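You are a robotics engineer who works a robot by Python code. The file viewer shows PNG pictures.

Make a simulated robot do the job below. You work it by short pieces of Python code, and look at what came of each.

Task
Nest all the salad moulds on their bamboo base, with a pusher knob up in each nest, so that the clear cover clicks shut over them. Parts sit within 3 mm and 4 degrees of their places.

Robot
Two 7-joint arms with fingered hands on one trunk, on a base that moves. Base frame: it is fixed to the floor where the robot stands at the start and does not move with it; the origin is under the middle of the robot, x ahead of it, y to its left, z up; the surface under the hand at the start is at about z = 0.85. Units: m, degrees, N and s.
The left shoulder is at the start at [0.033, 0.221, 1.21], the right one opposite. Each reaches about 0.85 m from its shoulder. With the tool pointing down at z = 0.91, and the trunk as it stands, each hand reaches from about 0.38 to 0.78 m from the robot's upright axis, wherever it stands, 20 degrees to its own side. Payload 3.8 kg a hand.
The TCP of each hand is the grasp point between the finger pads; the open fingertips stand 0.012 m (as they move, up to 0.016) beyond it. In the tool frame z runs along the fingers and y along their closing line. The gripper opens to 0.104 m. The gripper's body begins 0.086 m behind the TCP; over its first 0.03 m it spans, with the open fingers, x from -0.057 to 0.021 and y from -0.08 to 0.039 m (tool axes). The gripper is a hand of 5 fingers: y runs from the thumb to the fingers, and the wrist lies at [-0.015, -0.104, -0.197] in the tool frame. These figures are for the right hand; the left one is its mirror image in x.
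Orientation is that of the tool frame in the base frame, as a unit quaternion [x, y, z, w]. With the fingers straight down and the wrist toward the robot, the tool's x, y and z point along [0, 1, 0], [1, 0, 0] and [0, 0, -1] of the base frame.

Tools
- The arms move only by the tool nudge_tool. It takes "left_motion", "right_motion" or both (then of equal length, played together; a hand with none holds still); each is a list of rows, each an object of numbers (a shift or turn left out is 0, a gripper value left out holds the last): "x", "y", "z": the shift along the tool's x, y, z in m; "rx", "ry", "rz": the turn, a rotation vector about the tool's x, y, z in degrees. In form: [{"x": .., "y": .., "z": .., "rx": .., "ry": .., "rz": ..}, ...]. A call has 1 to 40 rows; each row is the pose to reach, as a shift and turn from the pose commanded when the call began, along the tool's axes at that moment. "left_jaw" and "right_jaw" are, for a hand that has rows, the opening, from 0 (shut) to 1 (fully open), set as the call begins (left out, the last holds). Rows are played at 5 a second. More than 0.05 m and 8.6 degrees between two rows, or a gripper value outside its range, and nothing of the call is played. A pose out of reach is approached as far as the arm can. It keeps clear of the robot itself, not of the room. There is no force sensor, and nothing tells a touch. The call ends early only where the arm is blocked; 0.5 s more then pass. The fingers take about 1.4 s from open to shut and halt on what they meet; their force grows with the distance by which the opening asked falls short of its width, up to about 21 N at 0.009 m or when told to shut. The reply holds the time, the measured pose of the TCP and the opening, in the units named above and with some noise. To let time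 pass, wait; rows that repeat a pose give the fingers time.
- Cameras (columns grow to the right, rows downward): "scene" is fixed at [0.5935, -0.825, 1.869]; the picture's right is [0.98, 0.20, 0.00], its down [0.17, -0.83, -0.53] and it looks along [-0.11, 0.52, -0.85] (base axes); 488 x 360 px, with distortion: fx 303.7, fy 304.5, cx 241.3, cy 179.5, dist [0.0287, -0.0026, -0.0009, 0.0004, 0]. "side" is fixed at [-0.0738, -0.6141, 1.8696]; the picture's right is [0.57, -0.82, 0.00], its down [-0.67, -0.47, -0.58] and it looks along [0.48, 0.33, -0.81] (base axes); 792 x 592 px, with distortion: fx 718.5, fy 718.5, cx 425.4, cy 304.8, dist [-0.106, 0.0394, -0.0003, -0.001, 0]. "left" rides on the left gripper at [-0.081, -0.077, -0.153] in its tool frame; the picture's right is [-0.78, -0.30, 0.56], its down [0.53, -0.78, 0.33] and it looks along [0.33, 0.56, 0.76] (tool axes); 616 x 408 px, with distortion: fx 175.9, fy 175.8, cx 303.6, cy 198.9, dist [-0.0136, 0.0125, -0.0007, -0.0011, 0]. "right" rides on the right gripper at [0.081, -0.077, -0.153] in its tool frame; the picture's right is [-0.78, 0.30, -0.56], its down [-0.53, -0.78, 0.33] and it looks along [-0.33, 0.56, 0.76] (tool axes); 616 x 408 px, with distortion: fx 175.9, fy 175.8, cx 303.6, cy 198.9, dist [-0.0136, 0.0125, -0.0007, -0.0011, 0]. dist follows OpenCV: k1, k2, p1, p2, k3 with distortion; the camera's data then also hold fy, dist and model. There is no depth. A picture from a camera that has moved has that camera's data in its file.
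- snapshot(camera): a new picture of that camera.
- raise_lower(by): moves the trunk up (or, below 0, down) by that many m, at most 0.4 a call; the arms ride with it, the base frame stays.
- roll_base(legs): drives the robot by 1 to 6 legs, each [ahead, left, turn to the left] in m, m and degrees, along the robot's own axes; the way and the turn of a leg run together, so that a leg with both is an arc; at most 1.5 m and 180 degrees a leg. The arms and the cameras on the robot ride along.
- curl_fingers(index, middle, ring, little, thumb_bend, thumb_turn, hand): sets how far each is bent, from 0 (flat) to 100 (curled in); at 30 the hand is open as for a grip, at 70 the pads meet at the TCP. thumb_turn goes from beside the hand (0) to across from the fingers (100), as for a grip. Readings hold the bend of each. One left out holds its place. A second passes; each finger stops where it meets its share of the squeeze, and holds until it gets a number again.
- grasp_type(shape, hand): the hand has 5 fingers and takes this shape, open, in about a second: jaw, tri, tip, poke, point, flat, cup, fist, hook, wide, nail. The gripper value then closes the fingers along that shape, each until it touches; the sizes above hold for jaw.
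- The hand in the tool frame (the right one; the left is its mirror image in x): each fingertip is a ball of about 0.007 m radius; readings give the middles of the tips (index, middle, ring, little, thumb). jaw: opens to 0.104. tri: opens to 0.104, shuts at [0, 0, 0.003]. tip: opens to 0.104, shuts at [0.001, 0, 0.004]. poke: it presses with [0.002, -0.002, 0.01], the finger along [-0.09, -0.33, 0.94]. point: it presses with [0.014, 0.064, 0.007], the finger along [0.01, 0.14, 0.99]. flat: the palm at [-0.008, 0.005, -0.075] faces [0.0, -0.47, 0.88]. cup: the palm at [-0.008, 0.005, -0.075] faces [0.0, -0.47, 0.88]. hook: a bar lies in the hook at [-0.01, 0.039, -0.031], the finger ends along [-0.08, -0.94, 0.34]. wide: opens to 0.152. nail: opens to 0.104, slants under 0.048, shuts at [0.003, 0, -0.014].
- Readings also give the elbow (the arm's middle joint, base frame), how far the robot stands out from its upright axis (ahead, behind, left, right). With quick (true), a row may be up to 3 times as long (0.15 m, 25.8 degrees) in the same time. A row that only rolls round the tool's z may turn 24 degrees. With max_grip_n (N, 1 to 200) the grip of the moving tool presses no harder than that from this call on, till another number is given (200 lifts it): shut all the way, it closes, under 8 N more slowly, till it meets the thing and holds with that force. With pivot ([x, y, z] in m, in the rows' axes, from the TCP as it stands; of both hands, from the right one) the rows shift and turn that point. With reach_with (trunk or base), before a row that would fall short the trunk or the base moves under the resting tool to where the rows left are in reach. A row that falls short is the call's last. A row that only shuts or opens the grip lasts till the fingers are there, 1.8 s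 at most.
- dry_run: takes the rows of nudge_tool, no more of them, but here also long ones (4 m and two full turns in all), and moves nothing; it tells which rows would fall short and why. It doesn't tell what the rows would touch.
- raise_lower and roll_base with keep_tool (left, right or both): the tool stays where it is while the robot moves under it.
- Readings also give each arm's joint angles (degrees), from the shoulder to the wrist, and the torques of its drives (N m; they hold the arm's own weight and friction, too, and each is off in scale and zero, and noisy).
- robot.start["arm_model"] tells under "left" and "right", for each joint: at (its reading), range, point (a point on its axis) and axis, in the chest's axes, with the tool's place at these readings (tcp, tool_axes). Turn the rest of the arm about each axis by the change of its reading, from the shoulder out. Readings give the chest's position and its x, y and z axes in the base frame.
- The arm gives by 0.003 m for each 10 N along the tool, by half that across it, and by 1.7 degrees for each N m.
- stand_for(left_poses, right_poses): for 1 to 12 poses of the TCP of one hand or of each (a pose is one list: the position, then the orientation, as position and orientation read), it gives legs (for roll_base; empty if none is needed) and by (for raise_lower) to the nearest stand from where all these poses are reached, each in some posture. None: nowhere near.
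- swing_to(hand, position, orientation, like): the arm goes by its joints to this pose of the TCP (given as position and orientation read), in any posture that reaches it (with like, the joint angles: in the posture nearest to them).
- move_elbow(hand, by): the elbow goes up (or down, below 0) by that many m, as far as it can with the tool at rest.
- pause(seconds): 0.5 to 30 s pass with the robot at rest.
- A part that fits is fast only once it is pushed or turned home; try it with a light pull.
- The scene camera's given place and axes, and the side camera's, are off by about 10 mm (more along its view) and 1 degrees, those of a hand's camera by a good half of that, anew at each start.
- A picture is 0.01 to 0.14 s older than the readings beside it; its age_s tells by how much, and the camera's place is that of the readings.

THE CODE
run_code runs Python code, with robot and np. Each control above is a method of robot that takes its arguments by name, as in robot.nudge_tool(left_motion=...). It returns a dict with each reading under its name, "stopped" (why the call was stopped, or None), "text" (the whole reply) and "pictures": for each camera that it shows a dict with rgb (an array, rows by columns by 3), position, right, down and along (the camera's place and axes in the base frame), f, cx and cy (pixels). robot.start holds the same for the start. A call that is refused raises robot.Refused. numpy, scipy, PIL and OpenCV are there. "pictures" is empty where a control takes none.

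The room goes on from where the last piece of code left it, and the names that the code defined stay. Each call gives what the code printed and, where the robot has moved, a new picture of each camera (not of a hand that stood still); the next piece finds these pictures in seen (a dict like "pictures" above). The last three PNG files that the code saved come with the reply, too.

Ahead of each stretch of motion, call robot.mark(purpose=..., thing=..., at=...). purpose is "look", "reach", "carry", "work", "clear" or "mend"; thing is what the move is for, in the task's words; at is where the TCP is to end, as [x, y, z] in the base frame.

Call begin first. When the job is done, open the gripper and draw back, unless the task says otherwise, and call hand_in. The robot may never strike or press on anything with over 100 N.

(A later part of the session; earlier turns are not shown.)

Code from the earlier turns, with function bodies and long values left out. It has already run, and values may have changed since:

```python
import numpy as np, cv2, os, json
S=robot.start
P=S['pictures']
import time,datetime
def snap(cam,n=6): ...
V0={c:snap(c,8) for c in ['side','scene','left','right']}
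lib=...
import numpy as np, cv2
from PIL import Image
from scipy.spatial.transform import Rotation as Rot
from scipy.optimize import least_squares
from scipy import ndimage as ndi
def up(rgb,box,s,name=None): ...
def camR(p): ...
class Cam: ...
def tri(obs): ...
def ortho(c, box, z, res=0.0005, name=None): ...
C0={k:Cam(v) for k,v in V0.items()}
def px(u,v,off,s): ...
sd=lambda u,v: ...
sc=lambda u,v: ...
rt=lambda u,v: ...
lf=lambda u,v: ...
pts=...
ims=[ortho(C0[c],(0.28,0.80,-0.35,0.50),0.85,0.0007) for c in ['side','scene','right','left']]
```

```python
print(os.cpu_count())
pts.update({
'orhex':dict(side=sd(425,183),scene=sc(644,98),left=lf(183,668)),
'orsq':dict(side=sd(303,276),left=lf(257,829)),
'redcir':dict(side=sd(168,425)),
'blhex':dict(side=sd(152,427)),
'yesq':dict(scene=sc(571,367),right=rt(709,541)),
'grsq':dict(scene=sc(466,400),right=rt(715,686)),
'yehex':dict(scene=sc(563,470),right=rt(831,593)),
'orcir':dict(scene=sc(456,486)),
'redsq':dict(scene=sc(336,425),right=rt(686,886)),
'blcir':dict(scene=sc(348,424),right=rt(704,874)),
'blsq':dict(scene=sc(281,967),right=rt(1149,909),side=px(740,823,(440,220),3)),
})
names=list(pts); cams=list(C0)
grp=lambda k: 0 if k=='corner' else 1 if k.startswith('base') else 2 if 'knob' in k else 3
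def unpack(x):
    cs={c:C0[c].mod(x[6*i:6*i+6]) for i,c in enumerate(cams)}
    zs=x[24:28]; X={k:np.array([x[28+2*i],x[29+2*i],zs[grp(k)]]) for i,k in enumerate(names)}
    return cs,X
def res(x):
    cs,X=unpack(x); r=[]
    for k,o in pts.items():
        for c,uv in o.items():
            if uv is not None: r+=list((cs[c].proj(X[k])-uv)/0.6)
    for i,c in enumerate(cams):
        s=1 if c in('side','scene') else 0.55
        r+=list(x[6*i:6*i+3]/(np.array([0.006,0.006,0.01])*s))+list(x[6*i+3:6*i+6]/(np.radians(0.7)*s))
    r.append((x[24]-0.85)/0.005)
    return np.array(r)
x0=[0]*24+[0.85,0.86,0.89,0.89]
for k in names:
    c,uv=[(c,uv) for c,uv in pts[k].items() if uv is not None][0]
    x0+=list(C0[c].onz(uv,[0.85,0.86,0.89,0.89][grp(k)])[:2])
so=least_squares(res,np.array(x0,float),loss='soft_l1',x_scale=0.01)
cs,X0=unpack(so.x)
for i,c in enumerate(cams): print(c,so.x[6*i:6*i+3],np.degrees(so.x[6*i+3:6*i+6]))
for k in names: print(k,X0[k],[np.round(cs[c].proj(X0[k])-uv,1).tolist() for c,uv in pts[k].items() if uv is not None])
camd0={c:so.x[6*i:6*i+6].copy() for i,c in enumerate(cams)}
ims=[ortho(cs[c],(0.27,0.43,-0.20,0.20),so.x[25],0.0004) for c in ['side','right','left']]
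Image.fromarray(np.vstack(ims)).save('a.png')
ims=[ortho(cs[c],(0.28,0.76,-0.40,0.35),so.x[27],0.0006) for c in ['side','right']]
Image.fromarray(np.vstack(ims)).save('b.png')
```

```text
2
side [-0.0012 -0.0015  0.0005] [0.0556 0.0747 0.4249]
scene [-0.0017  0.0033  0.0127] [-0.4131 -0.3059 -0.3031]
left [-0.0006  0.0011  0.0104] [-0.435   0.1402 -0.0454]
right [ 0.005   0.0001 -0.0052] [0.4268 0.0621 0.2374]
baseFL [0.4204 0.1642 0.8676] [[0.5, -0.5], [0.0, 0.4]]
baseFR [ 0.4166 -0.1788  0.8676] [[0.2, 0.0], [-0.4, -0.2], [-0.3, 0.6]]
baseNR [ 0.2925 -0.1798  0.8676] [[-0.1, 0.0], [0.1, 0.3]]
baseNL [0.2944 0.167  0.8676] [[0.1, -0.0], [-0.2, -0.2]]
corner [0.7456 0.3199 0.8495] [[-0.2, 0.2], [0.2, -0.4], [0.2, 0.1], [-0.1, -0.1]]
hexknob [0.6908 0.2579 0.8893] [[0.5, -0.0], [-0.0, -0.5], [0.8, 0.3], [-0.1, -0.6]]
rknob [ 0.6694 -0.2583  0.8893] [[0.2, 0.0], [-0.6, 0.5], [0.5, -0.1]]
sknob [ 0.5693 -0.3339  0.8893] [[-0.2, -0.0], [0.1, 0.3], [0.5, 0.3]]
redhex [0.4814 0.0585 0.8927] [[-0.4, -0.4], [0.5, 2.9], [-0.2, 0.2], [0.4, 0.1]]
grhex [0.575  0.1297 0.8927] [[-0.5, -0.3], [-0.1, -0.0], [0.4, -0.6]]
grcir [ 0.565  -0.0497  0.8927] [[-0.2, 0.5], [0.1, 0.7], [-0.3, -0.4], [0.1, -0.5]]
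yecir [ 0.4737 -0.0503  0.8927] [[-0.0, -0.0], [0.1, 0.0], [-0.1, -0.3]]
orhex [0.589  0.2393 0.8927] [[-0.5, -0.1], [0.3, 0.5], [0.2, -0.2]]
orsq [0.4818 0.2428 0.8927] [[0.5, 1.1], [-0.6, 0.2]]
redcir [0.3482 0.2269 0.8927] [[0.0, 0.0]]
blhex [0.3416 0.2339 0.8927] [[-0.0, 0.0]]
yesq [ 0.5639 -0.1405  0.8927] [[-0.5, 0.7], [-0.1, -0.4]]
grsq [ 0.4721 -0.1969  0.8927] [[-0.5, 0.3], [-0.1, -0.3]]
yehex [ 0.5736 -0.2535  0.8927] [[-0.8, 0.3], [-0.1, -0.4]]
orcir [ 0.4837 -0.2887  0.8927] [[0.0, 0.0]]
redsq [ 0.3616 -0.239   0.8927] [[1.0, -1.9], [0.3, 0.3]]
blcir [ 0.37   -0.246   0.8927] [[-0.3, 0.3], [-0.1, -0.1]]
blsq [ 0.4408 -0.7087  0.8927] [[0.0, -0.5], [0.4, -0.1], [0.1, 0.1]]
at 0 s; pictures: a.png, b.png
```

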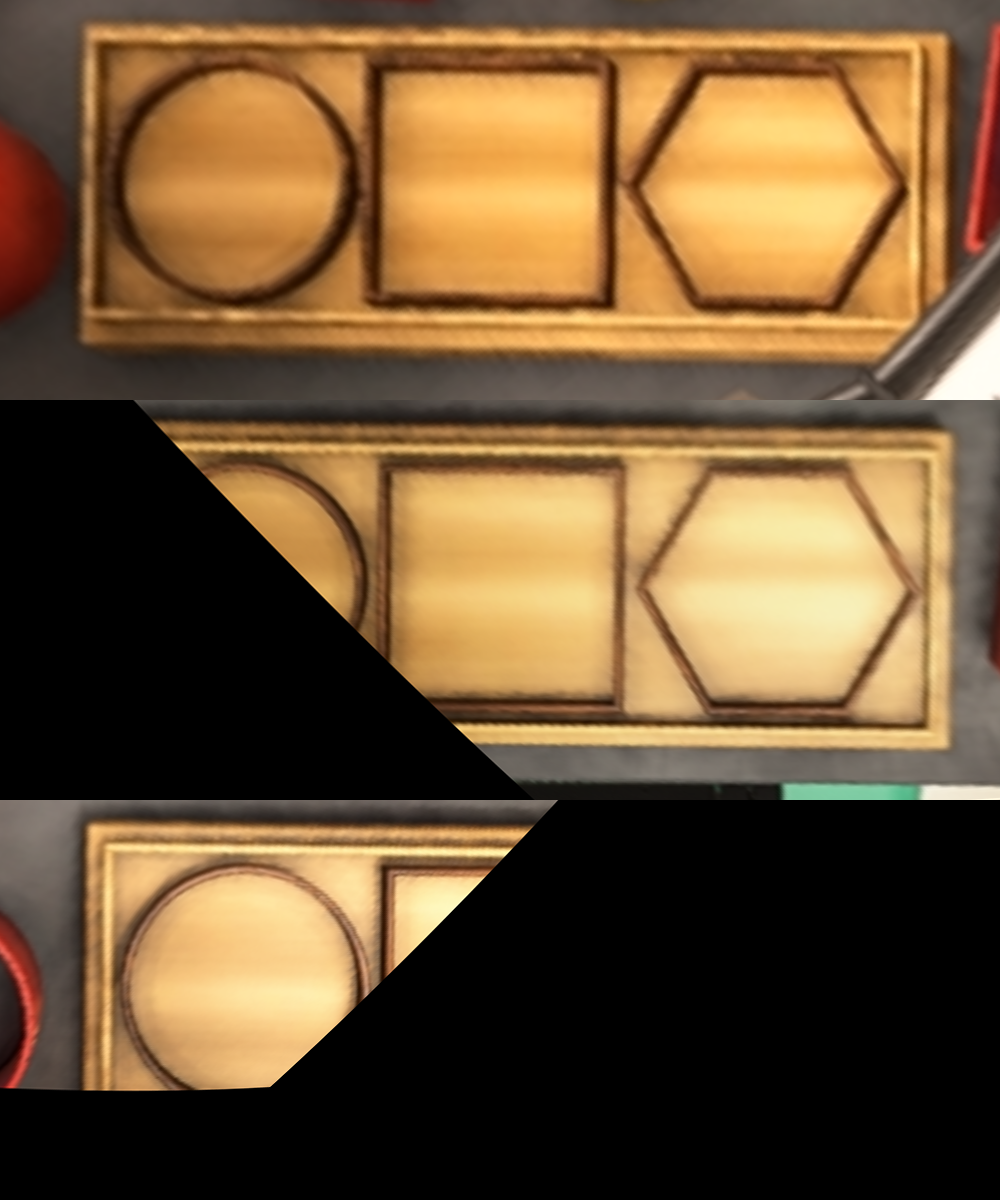

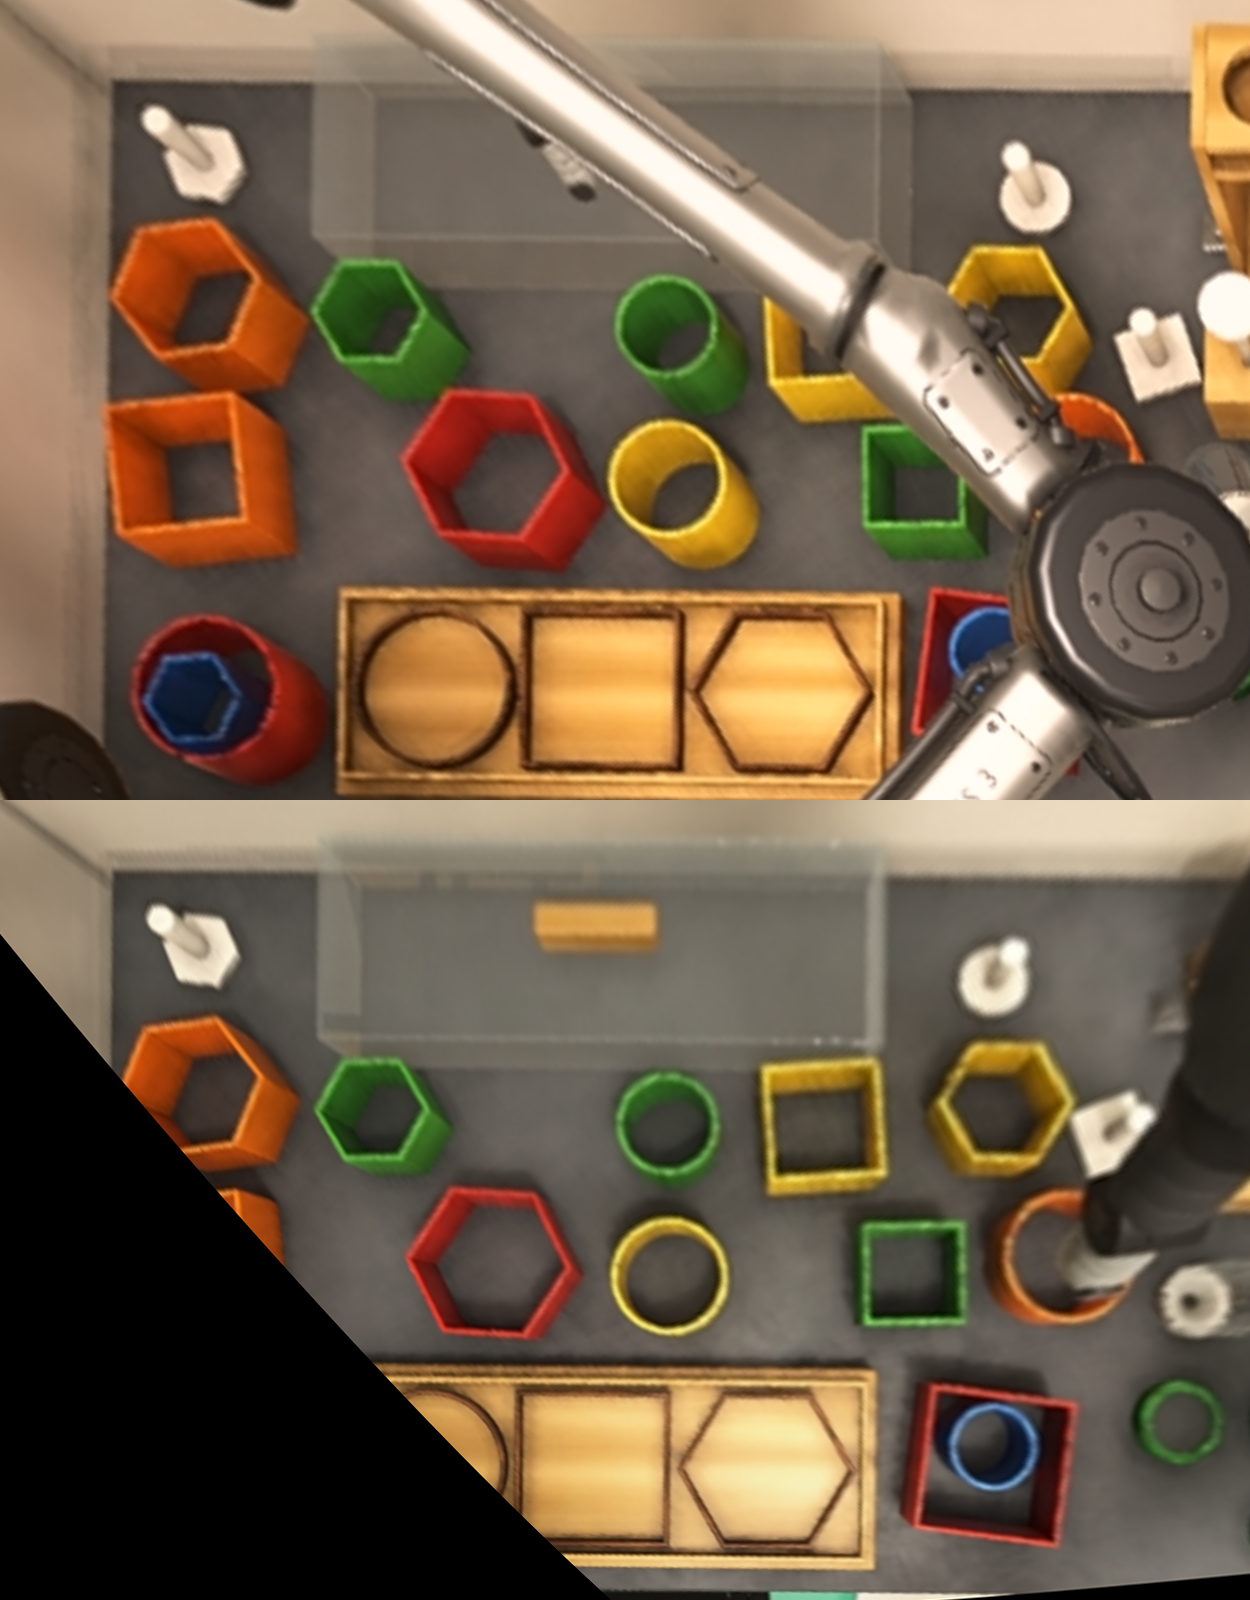

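```python
lib2=r'''
import copy
SS=3
_rays={}
def camrays(c):
    key=(c.fx,c.cx,c.rgb.shape)
    if key not in _rays:
        H,W=c.rgb.shape[:2]
        u=(np.arange(W*SS)+0.5)/SS-0.5; v=(np.arange(H*SS)+0.5)/SS-0.5
        U,V=np.meshgrid(u,v); xd=(U-c.cx)/c.fx; yd=(V-c.cy)/c.fy
        x=xd.copy(); y=yd.copy(); k1,k2,p1,p2,k3=c.k
        for i in range(25):
            r2=x*x+y*y; f=1+k1*r2+k2*r2*r2
            x=0.4*x+0.6*(xd-2*p1*x*y-p2*(r2+2*x*x))/f; y=0.4*y+0.6*(yd-p1*(r2+2*y*y)-2*p2*x*y)/f
        _rays[key]=np.stack([x,y,np.ones_like(x)],-1).astype(np.float32)
    return _rays[key]
def Rz(a): c,s=np.cos(a),np.sin(a); return np.array([[c,-s,0],[s,c,0],[0,0,1.]])
# primitive: dict(name,n,R,t,s=[aox,aoy,aix,aiy,h],col)
def prim(name,n,R,t,ao,ai,h,col=None,pri=1):
    ao=np.broadcast_to(ao,2); ai=np.broadcast_to(ai,2)
    return dict(name=name,n=n,R=np.array(R,float),t=np.array(t,float),s=np.array([ao[0],ao[1],ai[0],ai[1],h],float),col=col,pri=pri)
def poly(n,ax,ay,m=48):
    if n==4: return np.array([[ax,ay],[-ax,ay],[-ax,-ay],[ax,-ay]])
    if n==6: a=np.radians(30+60*np.arange(6)); return np.stack([np.cos(a),np.sin(a)],1)*ax/np.cos(np.pi/6)
    a=np.arange(m)*2*np.pi/m; return np.stack([np.cos(a),np.sin(a)],1)*ax
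def slab(n,ax,ay,o,dx,dy):
    if n==0:
        a=dx*dx+dy*dy+1e-12; b=o[0]*dx+o[1]*dy; c=o[0]**2+o[1]**2-ax*ax
        D=b*b-a*c; ok=D>0; q=np.sqrt(np.maximum(D,0))
        t0=np.where(ok,(-b-q)/a,1e3); t1=np.where(ok,(-b+q)/a,-1e3)
        z=np.zeros(dx.shape,np.int8); return t0,t1,z,z
    t0=np.full(dx.shape,-1e3,np.float32); t1=np.full(dx.shape,1e3,np.float32); f0=np.zeros(dx.shape,np.int8); f1=f0.copy()
    for i in range(n//2):
        an=2*np.pi*i/n; cx,cy=float(np.cos(an)),float(np.sin(an)); a=ay if (n==4 and i==1) else ax
        dn=dx*cx+dy*cy; dn=np.where(np.abs(dn)<1e-7,np.float32(1e-7),dn); on=o[0]*cx+o[1]*cy
        ta=(a-on)/dn; tb=(-a-on)/dn; pos=dn>0
        lo=np.minimum(ta,tb); hi=np.maximum(ta,tb)
        m=lo>t0; t0=np.where(m,lo,t0); f0=np.where(m,np.where(pos,i+n//2,i),f0)
        m=hi<t1; t1=np.where(m,hi,t1); f1=np.where(m,np.where(pos,i,i+n//2),f1)
    return t0,t1,f0,f1
def cast(p,o,d):
    o=[float(v) for v in o]; s=[float(v) for v in p['s']]; dx,dy,dz=d[...,0],d[...,1],d[...,2]; dz=np.where(np.abs(dz)<1e-7,np.float32(-1e-7),dz)
    t0,t1,f0,f1=slab(p['n'],s[0],s[1],o,dx,dy)
    za=(s[4]-o[2])/dz; zb=(0-o[2])/dz; z0=np.minimum(za,zb); z1=np.maximum(za,zb)
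    te=np.maximum(t0,z0); tx=np.minimum(t1,z1); hit=(te<tx)&(te>0.01)
    top=z0>=t0; face=np.where(top,0,1+f0); t=te
    if s[2]>0:
        i0,i1,g0,g1=slab(p['n'],s[2],s[3],o,dx,dy)
        inh=top&(i0<te)&(te<i1)
        t=np.where(inh,i1,t); face=np.where(inh,7+g1,face); hit&=~inh|(i1<z1)
    return hit,t,face
def pbox(c,p,mar):
    P=poly(p['n'],p['s'][0],p['s'][1],24)
    if p['n']: P=np.concatenate([P+(np.roll(P,1,0)-P)*k for k in (0,.25,.5,.75)])
    X=np.concatenate([np.c_[P,np.zeros(len(P))],np.c_[P,np.full(len(P),p['s'][4])]])@p['R'].T+p['t']
    Y=(X-c.t)@c.R; ok=(Y[:,2]>0.02)&(np.hypot(Y[:,0],Y[:,1])<3.0*Y[:,2])
    if ok.sum()<3: return None
    uv=c.proj(X[ok]); H,W=c.rgb.shape[:2]
    x0,y0=np.floor(uv.min(0)-mar).astype(int); x1,y1=np.ceil(uv.max(0)+mar+1).astype(int)
    x0=max(x0,0);y0=max(y0,0);x1=min(x1,W);y1=min(y1,H)
    if x1-x0<2*mar+2 or y1-y0<2*mar+2: return None
    return x0,y0,x1,y1
def render(c,prims,roi):
    X0,Y0,X1,Y1=roi; D=camrays(c)[Y0*SS:Y1*SS,X0*SS:X1*SS]
    lab=np.zeros(D.shape[:2],np.int16); dep=np.full(D.shape[:2],9,np.float32)
    for i,p in enumerate(prims):
        b=pbox(c,p,2)
        if b is None: continue
        x0,y0,x1,y1=max(b[0],X0)-X0,max(b[1],Y0)-Y0,min(b[2],X1)-X0,min(b[3],Y1)-Y0
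        if x1<=x0 or y1<=y0: continue
        sl=np.s_[y0*SS:y1*SS,x0*SS:x1*SS]
        d=D[sl]@(c.R.T@p['R']).astype(np.float32); o=(c.t-p['t'])@p['R']
        hit,t,face=cast(p,o,d); m=hit&(t<dep[sl])
        dep[sl][m]=t[m]; lab[sl][m]=(16*(i+1)+face)[m]
    return lab,dep,D
def gb(a,s): return cv2.GaussianBlur(a,(0,0),s,borderType=cv2.BORDER_REPLICATE) if s>0 else a
HUE=dict(red=(358,14),ora=(23,11),yel=(48,12),gre=(115,32),blu=(212,28),wood=(34,14),rib=(22,25))
def colok(col,C):
    if col is None: return np.ones(len(C),bool)
    hsv=cv2.cvtColor((np.clip(C,0,255)/255).astype(np.float32)[None],cv2.COLOR_RGB2HSV)[0]
    if col=='whi': return (hsv[:,1]<0.3)&(hsv[:,2]>0.5)
    h,w=HUE[col]; return (np.abs((hsv[:,0]-h+180)%360-180)<w)&(hsv[:,1]>0.35)&(hsv[:,2]>0.1)
def evalview(c,prims,act,ex=0.0,psf=0.6,mask=None,dbg=False,sc=3.0):
    bs={i:pbox(c,prims[i],int(4+2*ex)) for i in act}; bs={i:b for i,b in bs.items() if b is not None}
    if not bs: return {}
    B=np.array(list(bs.values())); roi=(B[:,0].min(),B[:,1].min(),B[:,2].max(),B[:,3].max()); X0,Y0,X1,Y1=roi
    lab,dep,D=render(c,prims,roi); h,w=Y1-Y0,X1-X0
    I=gb(c.rgb.astype(np.float32),ex)[Y0:Y1,X0:X1]; sb=float(np.hypot(psf,ex)); sc=sc+1.5*ex
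    W0=np.ones((h,w),np.float32) if mask is None else 1-(gb(mask.astype(np.float32),ex+1.0)[Y0:Y1,X0:X1]>0.05).astype(np.float32)
    L={}; pad=int(np.ceil(2.5*sb))
    for k,sl in enumerate(ndi.find_objects(lab+1)):
        if sl is None: continue
        y0=max(sl[0].start//SS-pad,0);y1=min(-(-sl[0].stop//SS)+pad,h);x0=max(sl[1].start//SS-pad,0);x1=min(-(-sl[1].stop//SS)+pad,w)
        M=cv2.resize((lab[y0*SS:y1*SS,x0*SS:x1*SS]==k).astype(np.float32),(x1-x0,y1-y0),interpolation=cv2.INTER_AREA); M=gb(M,sb)
        s=np.s_[y0:y1,x0:x1]; Wt=M**4*(W0[s]+1e-3)+1e-12
        cf=(gb(Wt[...,None]*I[s],sc)+1e-9*I[s])/(gb(Wt,sc)[...,None]+1e-9)
        L[k]=[s,M[...,None],cf,(M*W0[s])[...,None],gb(M*W0[s],sc)[...,None]+2e-3]
    def synth():
        Sy=np.zeros((h,w,3),np.float32)
        for s,M,cf,_,_ in L.values(): Sy[s]+=M*cf
        return Sy
    for it in range(4):
        r=I-synth()
        for e in L.values(): e[2]=np.clip(e[2]+1.6*gb(e[3]*r[e[0]],sc)/e[4],0,270)
    Sy=synth(); r=I-Sy
    rm=gb((r*r).sum(-1),1.0+ex); Wt=W0/(1+rm/ (28.0**2))
    E=[]
    for ax in (0,1):
        a=lab[:,:-1] if ax==0 else lab[:-1]; b=lab[:,1:] if ax==0 else lab[1:]
        yy,xx=np.nonzero(a!=b); y2,x2=(yy,xx+1) if ax==0 else (yy+1,xx)
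        E.append(np.stack([yy,xx,y2,x2,np.full(len(yy),ax)],1))
    E=np.concatenate(E); 
    if len(E)==0: return {}
    la=lab[E[:,0],E[:,1]]; lb=lab[E[:,2],E[:,3]]; da=dep[E[:,0],E[:,1]]; db=dep[E[:,2],E[:,3]]
    pri=np.array([-1]+[p['pri'] for p in prims]); sa=(la%16>0); sb_=(lb%16>0)
    own=da<db; close=(np.abs(da-db)<0.004*np.minimum(da,db)/0.2)&(sa!=sb_)&(pri[la//16]!=pri[lb//16])
    own=np.where(close,pri[la//16]>pri[lb//16],own)
    lo=np.where(own,la,lb); oy=np.where(own,E[:,0],E[:,2]); ox=np.where(own,E[:,1],E[:,3])
    eu=((E[:,1]+E[:,3])/2+0.5)/SS-0.5; ev=((E[:,0]+E[:,2])/2+0.5)/SS-0.5
    iu=np.clip(np.round(eu).astype(int),0,w-1); iv=np.clip(np.round(ev).astype(int),0,h-1)
    ca=np.zeros((len(E),3),np.float32); cb=ca.copy()
    for k,(s,M,cf,_,_) in L.items():
        for l,cc in ((la,ca),(lb,cb)):
            m=np.nonzero(l==k)[0]; cc[m]=cf[iv[m]-s[0].start,iu[m]-s[1].start]
    G=(ca-cb)/SS; co=np.where(own[:,None],ca,cb); out={}; used=[]
    for i,b in bs.items():
        p=prims[i]; m=np.nonzero(lo//16==i+1)[0]
        if len(m)<10: continue
        m=m[colok(p['col'],co[m])&(W0[iv[m],iu[m]]>0)]
        if len(m)<10: continue
        used.append(np.c_[eu[m]+X0,ev[m]+Y0])
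        Y=D[oy[m],ox[m]]*dep[oy[m],ox[m]][:,None]; Xw=Y@c.R.T+c.t; x=(Xw-p['t'])@p['R']
        u0=c.proj(Xw); ax=E[m,4]; ar=np.arange(len(m))
        F=np.stack([((c.proj(Xw+1e-5*p['R'][:,j])-u0)/1e-5)[ar,ax] for j in range(3)],1)
        s=p['s']; n=p['n']; J=np.zeros((len(m),11)); J[:,:3]=F; J[:,3:6]=np.cross(x,F); J[:,10]=F[:,2]*np.clip(x[:,2]/s[4],0,1)
        if n==4:
            if s[2]>0: wo=np.clip(np.maximum((np.abs(x[:,0])-s[2])/(s[0]-s[2]),(np.abs(x[:,1])-s[3])/(s[1]-s[3])),0,1); wo=(wo>0.5)*1.0
            else: wo=np.ones(len(m))
            for j in (0,1):
                q=F[:,j]*np.clip(x[:,j]/s[j],-1,1); J[:,6+j]=q*wo; J[:,8+j]=q*(1-wo)
        else:
            if n==0: rho=np.hypot(x[:,0],x[:,1])
            else: an=np.radians([0,60,120]); rho=np.abs(x[:,:2]@np.array([np.cos(an),np.sin(an)])).max(1)
            wo=(rho>(s[0]+s[2])/2)*1.0 if s[2]>0 else np.ones(len(m))
            q=(F[:,:2]*x[:,:2]).sum(1)/np.maximum(rho,1e-4); J[:,6]=q*wo; J[:,8]=q*(1-wo)
        x0,y0,x1,y1=b[0]-X0,b[1]-Y0,b[2]-X0,b[3]-Y0; bw,bh=x1-x0,y1-y0
        idx=np.clip(iv[m]-y0,0,bh-1)*bw+np.clip(iu[m]-x0,0,bw-1)
        # edges on a pixel border are shared by both pixels
        iu2=np.clip(np.floor(eu[m]+0.51).astype(int)-x0,0,bw-1); iv2=np.clip(np.floor(ev[m]+0.51).astype(int)-y0,0,bh-1)
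        iu1=np.clip(np.floor(eu[m]+0.49).astype(int)-x0,0,bw-1); iv1=np.clip(np.floor(ev[m]+0.49).astype(int)-y0,0,bh-1)
        import scipy.sparse as sp
        A=sp.csr_matrix((np.full(2*len(m),0.5,np.float32),(np.r_[iv1*bw+iu1,iv2*bw+iu2],np.r_[ar,ar])),shape=(bw*bh,len(m)))
        V=(G[m][:,:,None]*J[:,None,:]).reshape(len(m),33).astype(np.float32)
        JI=gb(np.asarray(A@V).reshape(bh,bw,33),sb).reshape(-1,33); nz=np.abs(JI[:,[0,1,11,12,22,23]]).sum(1)>1
        JI=JI[nz].reshape(-1,11).astype(float); ww=np.repeat(Wt[y0:y1,x0:x1].reshape(-1)[nz],3); rr=r[y0:y1,x0:x1].reshape(-1,3)[nz].reshape(-1)
        out[i]=((JI*ww[:,None]).T@JI/40.0**2,(JI*ww[:,None]).T@rr/40.0**2,len(m),float(np.sqrt(np.mean(rr**2))))
    if dbg: return out,dict(roi=roi,I=I,Sy=Sy,used=used,lab=lab)
    return out
def reldiff(c0,p0,c1,p1):
    R0=c0.R.T@p0['R']; t0=c0.R.T@(p0['t']-c0.t); R1=c1.R.T@p1['R']; t1=c1.R.T@(p1['t']-c1.t); Q=R0.T@R1
    return np.r_[R0.T@(t1-t0),(Q[2,1]-Q[1,2])/2,(Q[0,2]-Q[2,0])/2,(Q[1,0]-Q[0,1])/2,p1['s']-p0['s']]
def fit(build,x,free,prior,sched,verb=False,gain=1.3):
    # build(x) -> list of (cam,prims,active,mask,psf); x dict; prior {key:(mean,sd)}
    x=dict(x); n=len(free)
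    for ex in sched:
        V=build(x); ev=[evalview(c,pr,act,ex,psf,mask) for c,pr,act,mask,psf in V]
        A=[{i:np.zeros((11,n)) for i in e} for e in ev]
        for j,k in enumerate(free):
            y=dict(x); y[k]+=1e-6; V1=build(y)
            for v,e in enumerate(ev):
                for i in e: A[v][i][:,j]=reldiff(V[v][0],V[v][1][i],V1[v][0],V1[v][1][i])/1e-6
        H=np.zeros((n,n)); g=np.zeros(n)
        for v,e in enumerate(ev):
            for i,(Hi,gi,_,_) in e.items(): H+=A[v][i].T@Hi@A[v][i]/gain; g+=A[v][i].T@gi
        for j,k in enumerate(free):
            if k in prior: mu,sd=prior[k]; H[j,j]+=1/sd**2; g[j]+=(mu-x[k])/sd**2
            else: H[j,j]+=1/0.02**2
        d=np.linalg.solve(H,g)
        for j,k in enumerate(free): x[k]+=d[j]
        if verb: j=np.argmax(np.abs(d)); print(ex,'step',free[j],round(d[j],5),'chi',round(float(d@g),1))
    sd=dict(zip(free,np.sqrt(np.diag(np.linalg.inv(H)))))
    return x,sd,[{V[v][1][i]['name']:(q[2],round(q[3],1)) for i,q in e.items()} for v,e in enumerate(ev)]
def overlay(c,prims,box,s,name=None,side=False,color=(0,255,255)):
    x0,y0,x1,y1=[int(v) for v in box]; H,W=c.rgb.shape[:2]; x0=max(x0,0);y0=max(y0,0);x1=min(x1,W);y1=min(y1,H)
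    im=up(c.rgb,(x0,y0,x1,y1),s); im0=im.copy(); lab,dep,D=render(c,prims,(x0,y0,x1,y1))
    for ax in (0,1):
        yy,xx=np.nonzero((lab[:,:-1]!=lab[:,1:]) if ax==0 else (lab[:-1]!=lab[1:]))
        u=((xx+(1 if ax==0 else .5))/SS*s).astype(int); v=((yy+(.5 if ax==0 else 1))/SS*s).astype(int)
        ok=(u<im.shape[1])&(v<im.shape[0]); im[v[ok],u[ok]]=color
    if side: im=np.hstack([im0,im])
    if name: Image.fromarray(im).save(name)
    return im
'''
open('lib2.py','w').write(lib2); exec(lib2)
COL=['blu','gre','yel','ora','red']; SH={'sq':4,'cir':0,'hex':6}
mp={'redhex':'red_hex','grhex':'gre_hex','grcir':'gre_cir','yecir':'yel_cir','orhex':'ora_hex','orsq':'ora_sq','redcir':'red_cir','blhex':'blu_hex','yesq':'yel_sq','grsq':'gre_sq','yehex':'yel_hex','orcir':'ora_cir','redsq':'red_sq','blcir':'blu_cir','blsq':'blu_sq'}
yaw0={'red_hex':-2,'gre_hex':0,'ora_hex':6,'ora_sq':6,'blu_hex':5,'yel_sq':3,'gre_sq':0,'yel_hex':0,'red_sq':-7,'blu_sq':-5}
x={'zt':0.8495,'h':0.043,'wall':0.003}
for i,cn in enumerate(COL): x['a_'+cn]=0.0265+0.0044*i
for k,m in mp.items():
    x[m+'.x'],x[m+'.y']=X0[k][:2]; x[m+'.a']=np.radians(yaw0.get(m,0)); x[m+'.z']=0
for m,k,a in [('pu_hex','hexknob',-15),('pu_cir','rknob',0),('pu_sq','sknob',15)]:
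    x[m+'.x'],x[m+'.y']=X0[k][:2]; x[m+'.a']=np.radians(a); x[m+'.z']=0
x.update({'pa':0.021,'pt':0.003,'kr':0.007,'kh':0.040})
x.update({'base.x':0.3555,'base.y':-0.007,'base.a':np.radians(-0.5),'bx':0.063,'by':0.172,'bh':0.015,'lx':0.056,'ly':0.166,'lw':0.003,'lh':0.006,'ra':0.0465,'rw':0.002,'rh':0.003,'y_cir':0.110,'y_sq':0.007,'y_hex':-0.103})
x.update({'cov.x':0.686,'cov.y':0.007,'cov.a':np.radians(-0.4),'hx':0.007,'hy':0.03,'hh':0.018,'hz':0.05})
for c in cams:
    for j in range(6): x[f'{c}{j}']=camd0[c][j]
MOULDS=list(mp.values()); PUSH=['pu_sq','pu_cir','pu_hex']
def objprims(x,m,R,t):
    cn,sh=m.split('_')
    if cn=='pu':
        return [prim(m,SH[sh],R,t,x['pa'],0,x['pt'],'whi',2),prim(m+'K',0,R,t+R[:,2]*x['pt'],x['kr'],0,x['kh']-x['pt'],'whi',3)]
    a=x['a_'+cn]+x.get(m+'.da',0); return [prim(m,SH[sh],R,t,a,a-x['wall'],x['h']+x.get(m+'.dh',0),cn,2)]
def objpose(x,m):
    R=Rz(x[m+'.a'])
    if m+'.rx' in x: R=Rot.from_rotvec([x[m+'.rx'],x[m+'.ry'],0]).as_matrix()@R
    return R,np.array([x[m+'.x'],x[m+'.y'],x['zt']+x[m+'.z']+(x['bh'] if x.get(m+'.on') else 0)])
def baseprims(x):
    R=Rz(x['base.a']); t=np.array([x['base.x'],x['base.y'],x['zt']]); T=t+[0,0,x['bh']]
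    P=[prim('base',4,R,t,(x['bx'],x['by']),0,x['bh'],'wood',0),prim('lip',4,R,T,(x['lx'],x['ly']),(x['lx']-x['lw'],x['ly']-x['lw']),x['lh'],'wood',1)]
    for sh,n in SH.items(): P.append(prim('rib_'+sh,n,R,T+R[:,1]*x['y_'+sh],x['ra']+x['rw'],x['ra'],x['rh'],'rib',1))
    return P
def world(x,skip=()):
    P=baseprims(x)
    for m in MOULDS+PUSH:
        if m not in skip: P+=objprims(x,m,*objpose(x,m))
    if 'cov' not in skip: P.append(prim('handle',4,Rz(x['cov.a']),[x['cov.x'],x['cov.y'],x['zt']+x['hz']+x.get('cov.z',0)],(x['hx'],x['hy']),0,x['hh'],'wood',2))
    return P
def camx(x,c,p): return Cam(p,[x[f'{c}{j}'] for j in range(6)])
t0=time.time()
W=world(x)
overlay(camx(x,'side',V0['side']),W,(120,110,540,420),3,'a.png'); overlay(camx(x,'right',V0['right']),W,(0,50,420,408),3,'b.png'); overlay(camx(x,'left',V0['left']),W,(280,0,616,408),3,'c.png')
print(time.time()-t0)
```

```text
Traceback (most recent call last):
  File "code5", line 234, in <module>
    overlay(camx(x,'side',V0['side']),W,(120,110,540,420),3,'a.png'); overlay(camx(x,'right',V0['right']),W,(0,50,420,408),3,'b.png'); overlay(camx(x,'left',V0['left']),W,(280,0,616,408),3,'c.png')
    ~~~~~~~^^^^^^^^^^^^^^^^^^^^^^^^^^^^^^^^^^^^^^^^^^^^^^^^^^^^^^^^^
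OverflowError: Python integer 128 out of bounds for int8
at 0 s; pictures: none, as the robot has not moved
```

```python
lib2=lib2.replace("np.int8","np.int16"); open('lib2.py','w').write(lib2); exec(lib2)
t0=time.time()
W=world(x)
overlay(camx(x,'side',V0['side']),W,(120,110,540,420),3,'a.png'); overlay(camx(x,'right',V0['right']),W,(0,50,420,408),3,'b.png'); overlay(camx(x,'left',V0['left']),W,(280,0,616,408),3,'c.png')
print(time.time()-t0)
```

```text
47.3884596824646
at 0 s; pictures: a.png, b.png, c.png
```

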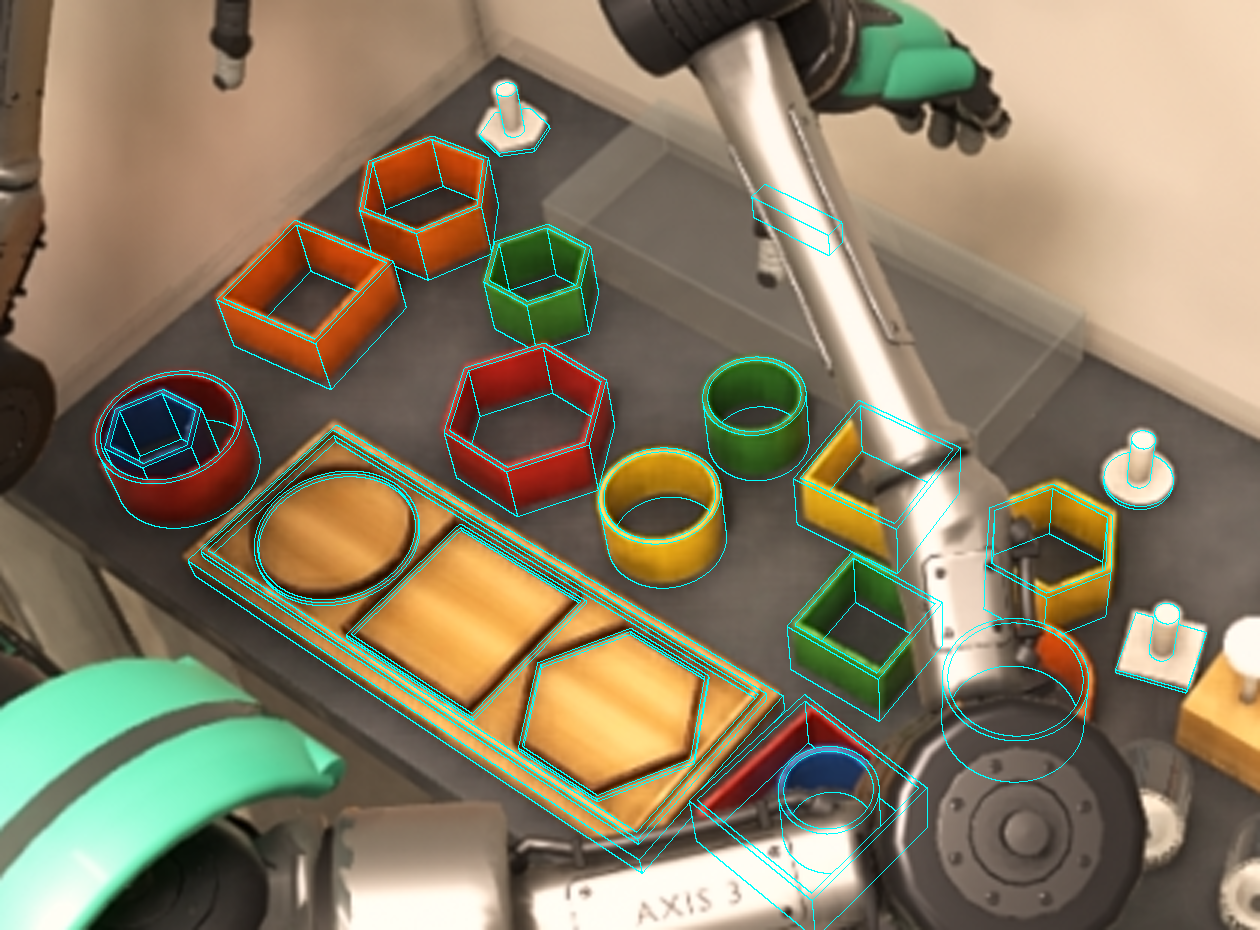

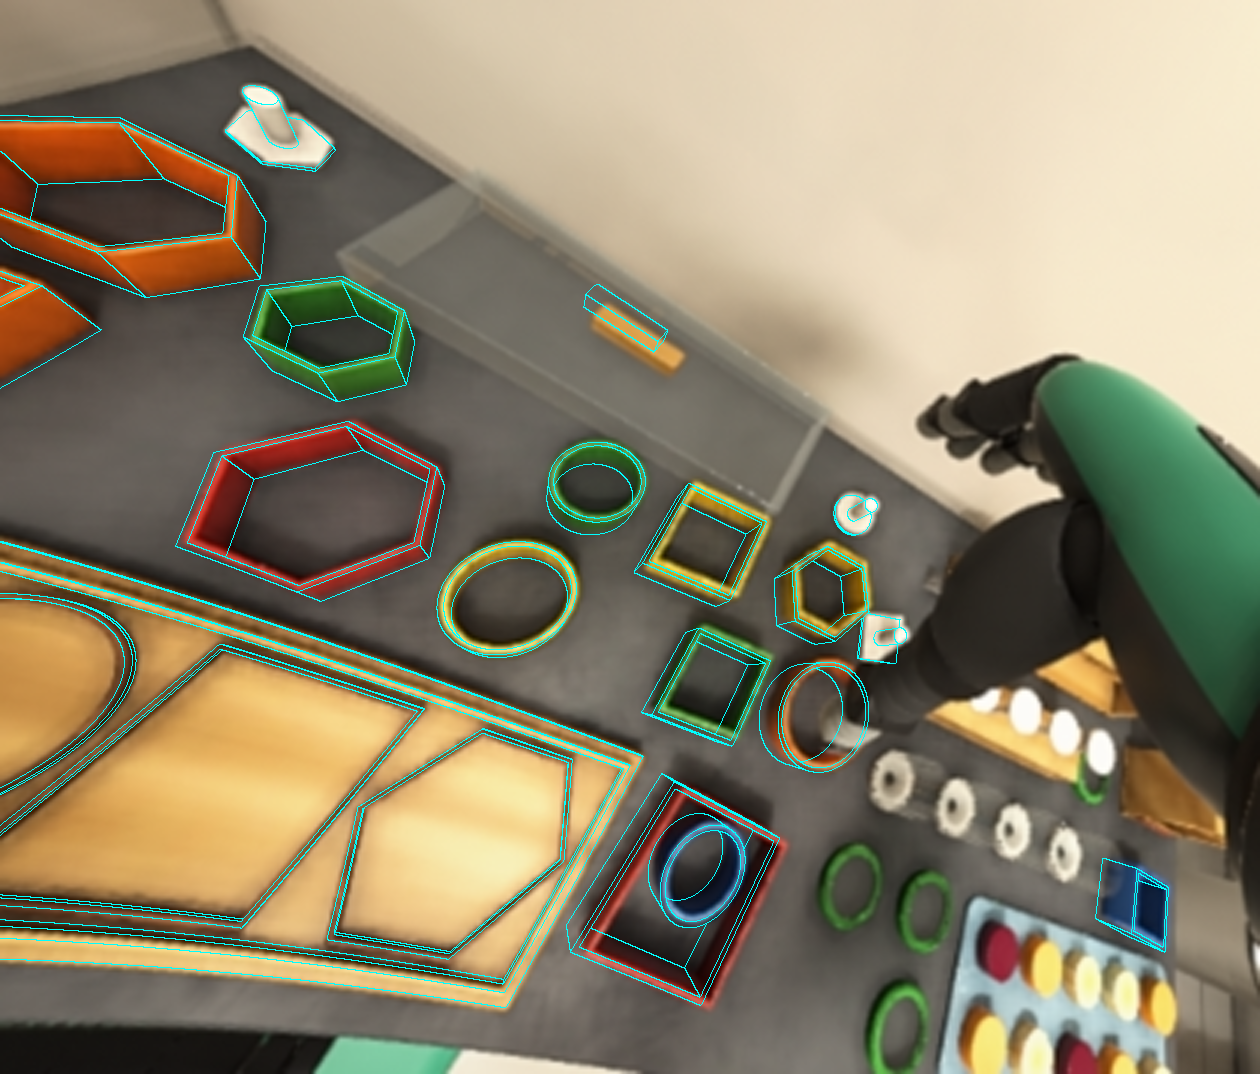

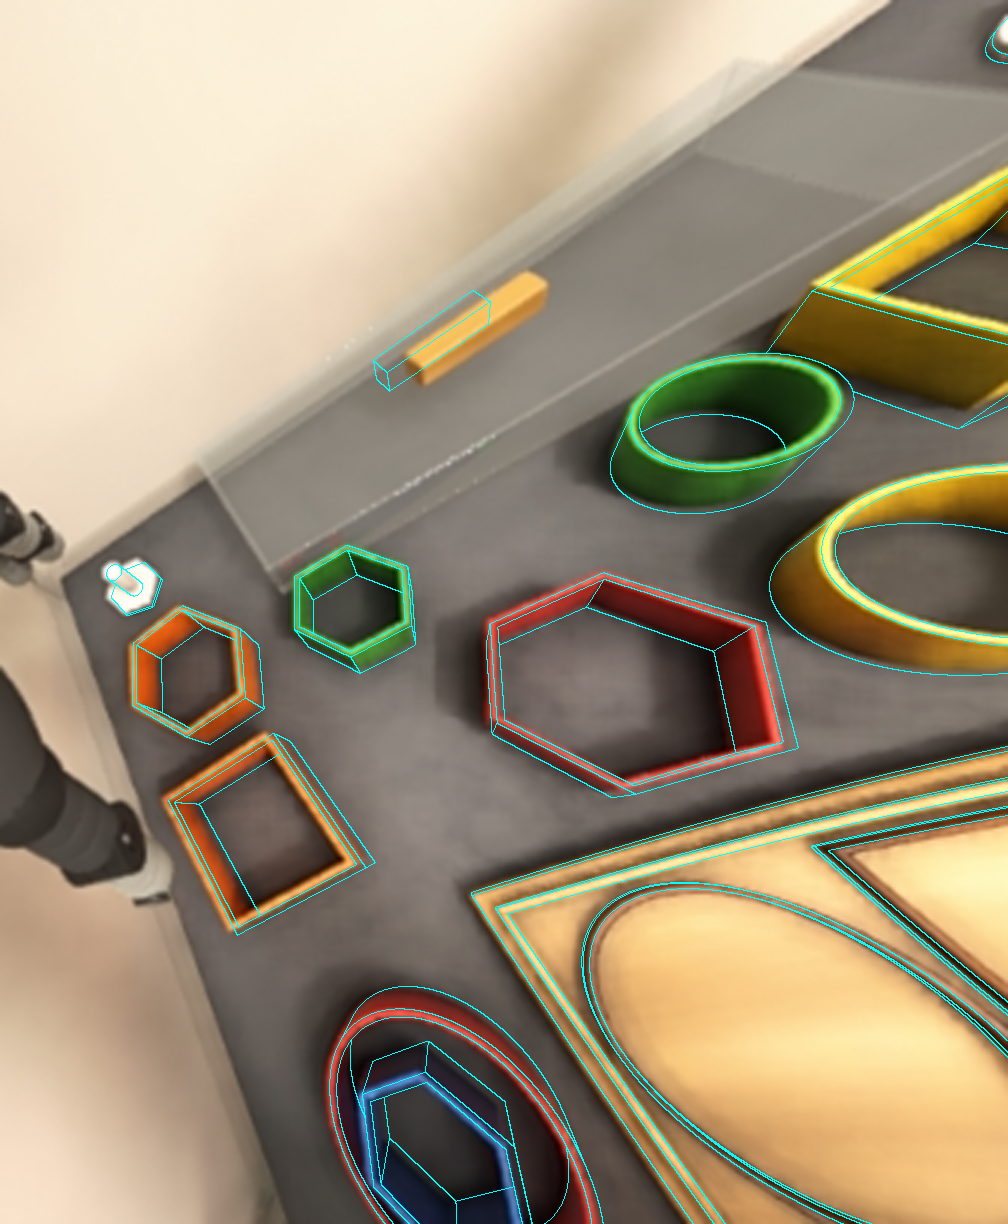

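```python
hL,e=tri([(camx(x,'left',V0['left']),lf(473,318)),(camx(x,'right',V0['right']),rt(642,333)),(camx(x,'scene',V0['scene']),sc(702,268))]); print(hL,e)
x['cov.x'],x['cov.y']=hL[:2]; x['hz']=hL[2]-0.018-x['zt']
def pmask(shape,polys):
    m=np.zeros(shape[:2],np.uint8)
    for P in polys: cv2.fillPoly(m,[np.round(np.array(P)).astype(np.int32)],1)
    return m
MK0={'side':pmask(V0['side']['rgb'].shape,[[sd(690,60),sd(790,20),sd(975,440),sd(1040,520),sd(1045,680),sd(1150,800),sd(1100,930),sd(500,930),sd(505,835),sd(800,790),sd(865,760),sd(915,700),sd(870,490),sd(745,280)]]),
 'scene':pmask(V0['scene']['rgb'].shape,[[sc(370,40),sc(480,20),sc(600,120),sc(632,190),sc(600,232),sc(530,172),sc(475,140),sc(455,185),sc(435,180),sc(448,125),sc(420,85)]]),
 'right':pmask(V0['right']['rgb'].shape,[[rt(812,755),rt(825,700),rt(860,665),rt(905,640),rt(1000,500),rt(1260,400),rt(1260,640),rt(1060,660),rt(870,755)]]),
 'left':None}
def build0(x):
    W=world(x); return [(camx(x,c,V0[c]),W,range(len(W)),MK0[c],0.75 if c=='scene' else 0.6) for c in cams]
prior={'zt':(0.85,0.003)}
for c in cams:
    s=1 if c in('side','scene') else 0.55
    for j in range(6): prior[f'{c}{j}']=(0,s*[0.006,0.006,0.01,0.012,0.012,0.012][j])
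free=[k for k in x if not k.endswith('.z') and not ('cir.a' in k)]
stiff=['wall','pt','lw','rw','rh','lh','kr','hx']
t0=time.time()
x1,sd1,info=fit(build0,x,[k for k in free if k not in stiff],prior,[1.5,1.5,1.5,1.0],verb=True)
print(time.time()-t0)
```

```text
[ 0.6745 -0.0111  0.9195] [array([ 0.1058, -0.3771]), array([-0.3615,  0.3143]), array([ 0.1858, -0.0189])]
1.5 step pu_hex.a 0.02521 chi 1167.0
1.5 step pu_hex.a 0.02518 chi 747.0
1.5 step pu_hex.a 0.02364 chi 343.6
1.0 step pu_hex.a 0.02435 chi 324.8
17.217806339263916
at 0 s; pictures: none, as the robot has not moved
```

```python
t0=time.time()
for k in x:
    if k.endswith('.a') or k=='base.a': prior[k]=(x[k],0.5)
x1,sd1,info=fit(build0,x1,[k for k in free if k not in stiff],prior,[1.0]*4+[0.5]*3,verb=True,gain=1.5)
x1,sd1,info=fit(build0,x1,free,prior,[0]*12,verb=True,gain=1.5)
print(time.time()-t0)
def show(x,sd,keys=None):
    print('; '.join(f"{k}={np.degrees(x[k]):.2f}d({np.degrees(sd.get(k,0)):.2f})" if (k.endswith('.a') or k.endswith('.rx') or k.endswith('.ry') or k[-1] in '345') else f"{k}={x[k]*1000:.1f}({sd.get(k,0)*1000:.1f})" for k in (keys or sd)))
show(x1,sd1)
W=world(x1)
overlay(camx(x1,'side',V0['side']),W,(120,110,540,420),3,'a.png'); overlay(camx(x1,'right',V0['right']),W,(0,50,420,408),3,'b.png'); overlay(camx(x1,'left',V0['left']),W,(280,0,616,408),3,'c.png')
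```

```text
1.0 step pu_hex.a 0.02025 chi 209.0
1.0 step yel_sq.a 0.00319 chi 85.9
1.0 step pu_hex.a 0.00283 chi 34.3
1.0 step pu_hex.a -0.00311 chi 18.5
0.5 step pu_sq.a 0.00685 chi 119.3
0.5 step pu_hex.a -0.00422 chi 38.9
0.5 step pu_hex.a 0.00379 chi 15.3
0 step side2 -0.02156 chi 161.0
0 step side2 -0.00674 chi 79.8
0 step pu_hex.a 0.00213 chi 93.6
0 step pu_sq.a -0.00106 chi 162.7
0 step pu_hex.a -0.00083 chi 179.3
0 step pu_hex.a 0.00075 chi 113.3
0 step pu_hex.a 0.00131 chi 59.3
0 step pu_hex.a 0.00047 chi 39.9
0 step blu_hex.a 0.00072 chi 30.7
0 step pu_hex.a -0.00187 chi 23.3
0 step gre_hex.a -0.00044 chi 19.9
0 step pu_hex.a -0.00076 chi 15.5
38.04750418663025
zt=851.9(2.3); h=38.3(0.2); wall=3.2(0.0); a_blu=26.1(0.1); a_gre=30.5(0.1); a_yel=35.0(0.1); a_ora=39.5(0.2); a_red=44.0(0.2); red_hex.x=482.3(2.1); red_hex.y=59.7(2.0); red_hex.a=-3.84d(0.18); gre_hex.x=574.9(2.2); gre_hex.y=129.9(2.2); gre_hex.a=0.34d(0.31); gre_cir.x=565.6(2.1); gre_cir.y=-48.7(2.0); yel_cir.x=474.0(2.1); yel_cir.y=-49.7(1.9); ora_hex.x=589.2(2.4); ora_hex.y=240.4(2.4); ora_hex.a=7.86d(0.22); ora_sq.x=483.6(2.3); ora_sq.y=246.2(2.4); ora_sq.a=6.34d(0.17); red_cir.x=347.7(2.3); red_cir.y=227.7(2.3); blu_hex.x=342.2(2.4); blu_hex.y=235.7(2.4); blu_hex.a=4.71d(0.28); yel_sq.x=567.5(2.1); yel_sq.y=-143.2(2.0); yel_sq.a=3.60d(0.17); gre_sq.x=474.9(2.1); gre_sq.y=-197.2(2.0); gre_sq.a=0.69d(0.26); yel_hex.x=577.9(2.1); yel_hex.y=-253.0(2.1); yel_hex.a=-0.47d(0.34); ora_cir.x=485.1(2.1); ora_cir.y=-291.2(2.1); red_sq.x=359.1(2.1); red_sq.y=-242.3(2.0); red_sq.a=-7.55d(0.20); blu_cir.x=370.1(2.1); blu_cir.y=-244.9(2.0); blu_sq.x=440.9(2.5); blu_sq.y=-709.2(3.2); blu_sq.a=-6.53d(0.25); pu_hex.x=691.4(2.5); pu_hex.y=258.9(2.5); pu_hex.a=-8.11d(0.50); pu_cir.x=668.8(2.3); pu_cir.y=-258.2(2.2);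 pu_sq.x=568.7(2.2); pu_sq.y=-334.6(2.2); pu_sq.a=18.97d(0.33); pa=21.6(0.1); pt=3.5(0.2); kr=8.0(0.1); kh=36.9(0.2); base.x=354.4(2.1); base.y=-6.4(2.0); base.a=-0.75d(0.15); bx=63.4(0.3); by=171.8(0.7); bh=14.6(0.1); lx=56.6(0.2); ly=164.8(0.7); lw=3.1(0.0); lh=8.1(0.1); ra=45.6(0.2); rw=2.8(0.0); rh=5.6(0.1); y_cir=110.9(0.5); y_sq=7.9(0.1); y_hex=-102.0(0.4); cov.x=673.6(2.3); cov.y=-10.2(2.1); cov.a=-0.52d(0.37); hx=8.8(0.1); hy=34.1(0.2); hh=16.2(0.5); hz=47.7(0.7); side0=-6.1(2.7); side1=4.7(2.0); side2=2.3(4.8); side3=0.30d(0.03); side4=0.30d(0.09); side5=0.39d(0.12); scene0=1.7(2.9); scene1=3.3(2.5); scene2=8.4(4.7); scene3=-0.44d(0.06); scene4=-0.43d(0.10); scene5=-0.53d(0.13); left0=0.4(2.1); left1=3.1(2.1); left2=12.2(2.3); left3=-0.37d(0.09); left4=0.24d(0.06); left5=-0.19d(0.12); right0=5.7(2.0); right1=-0.8(1.9); right2=-4.5(2.3); right3=0.17d(0.09); right4=-0.25d(0.06); right5=0.41d(0.11)
at 0 s; pictures: a.png, b.png, c.png
```

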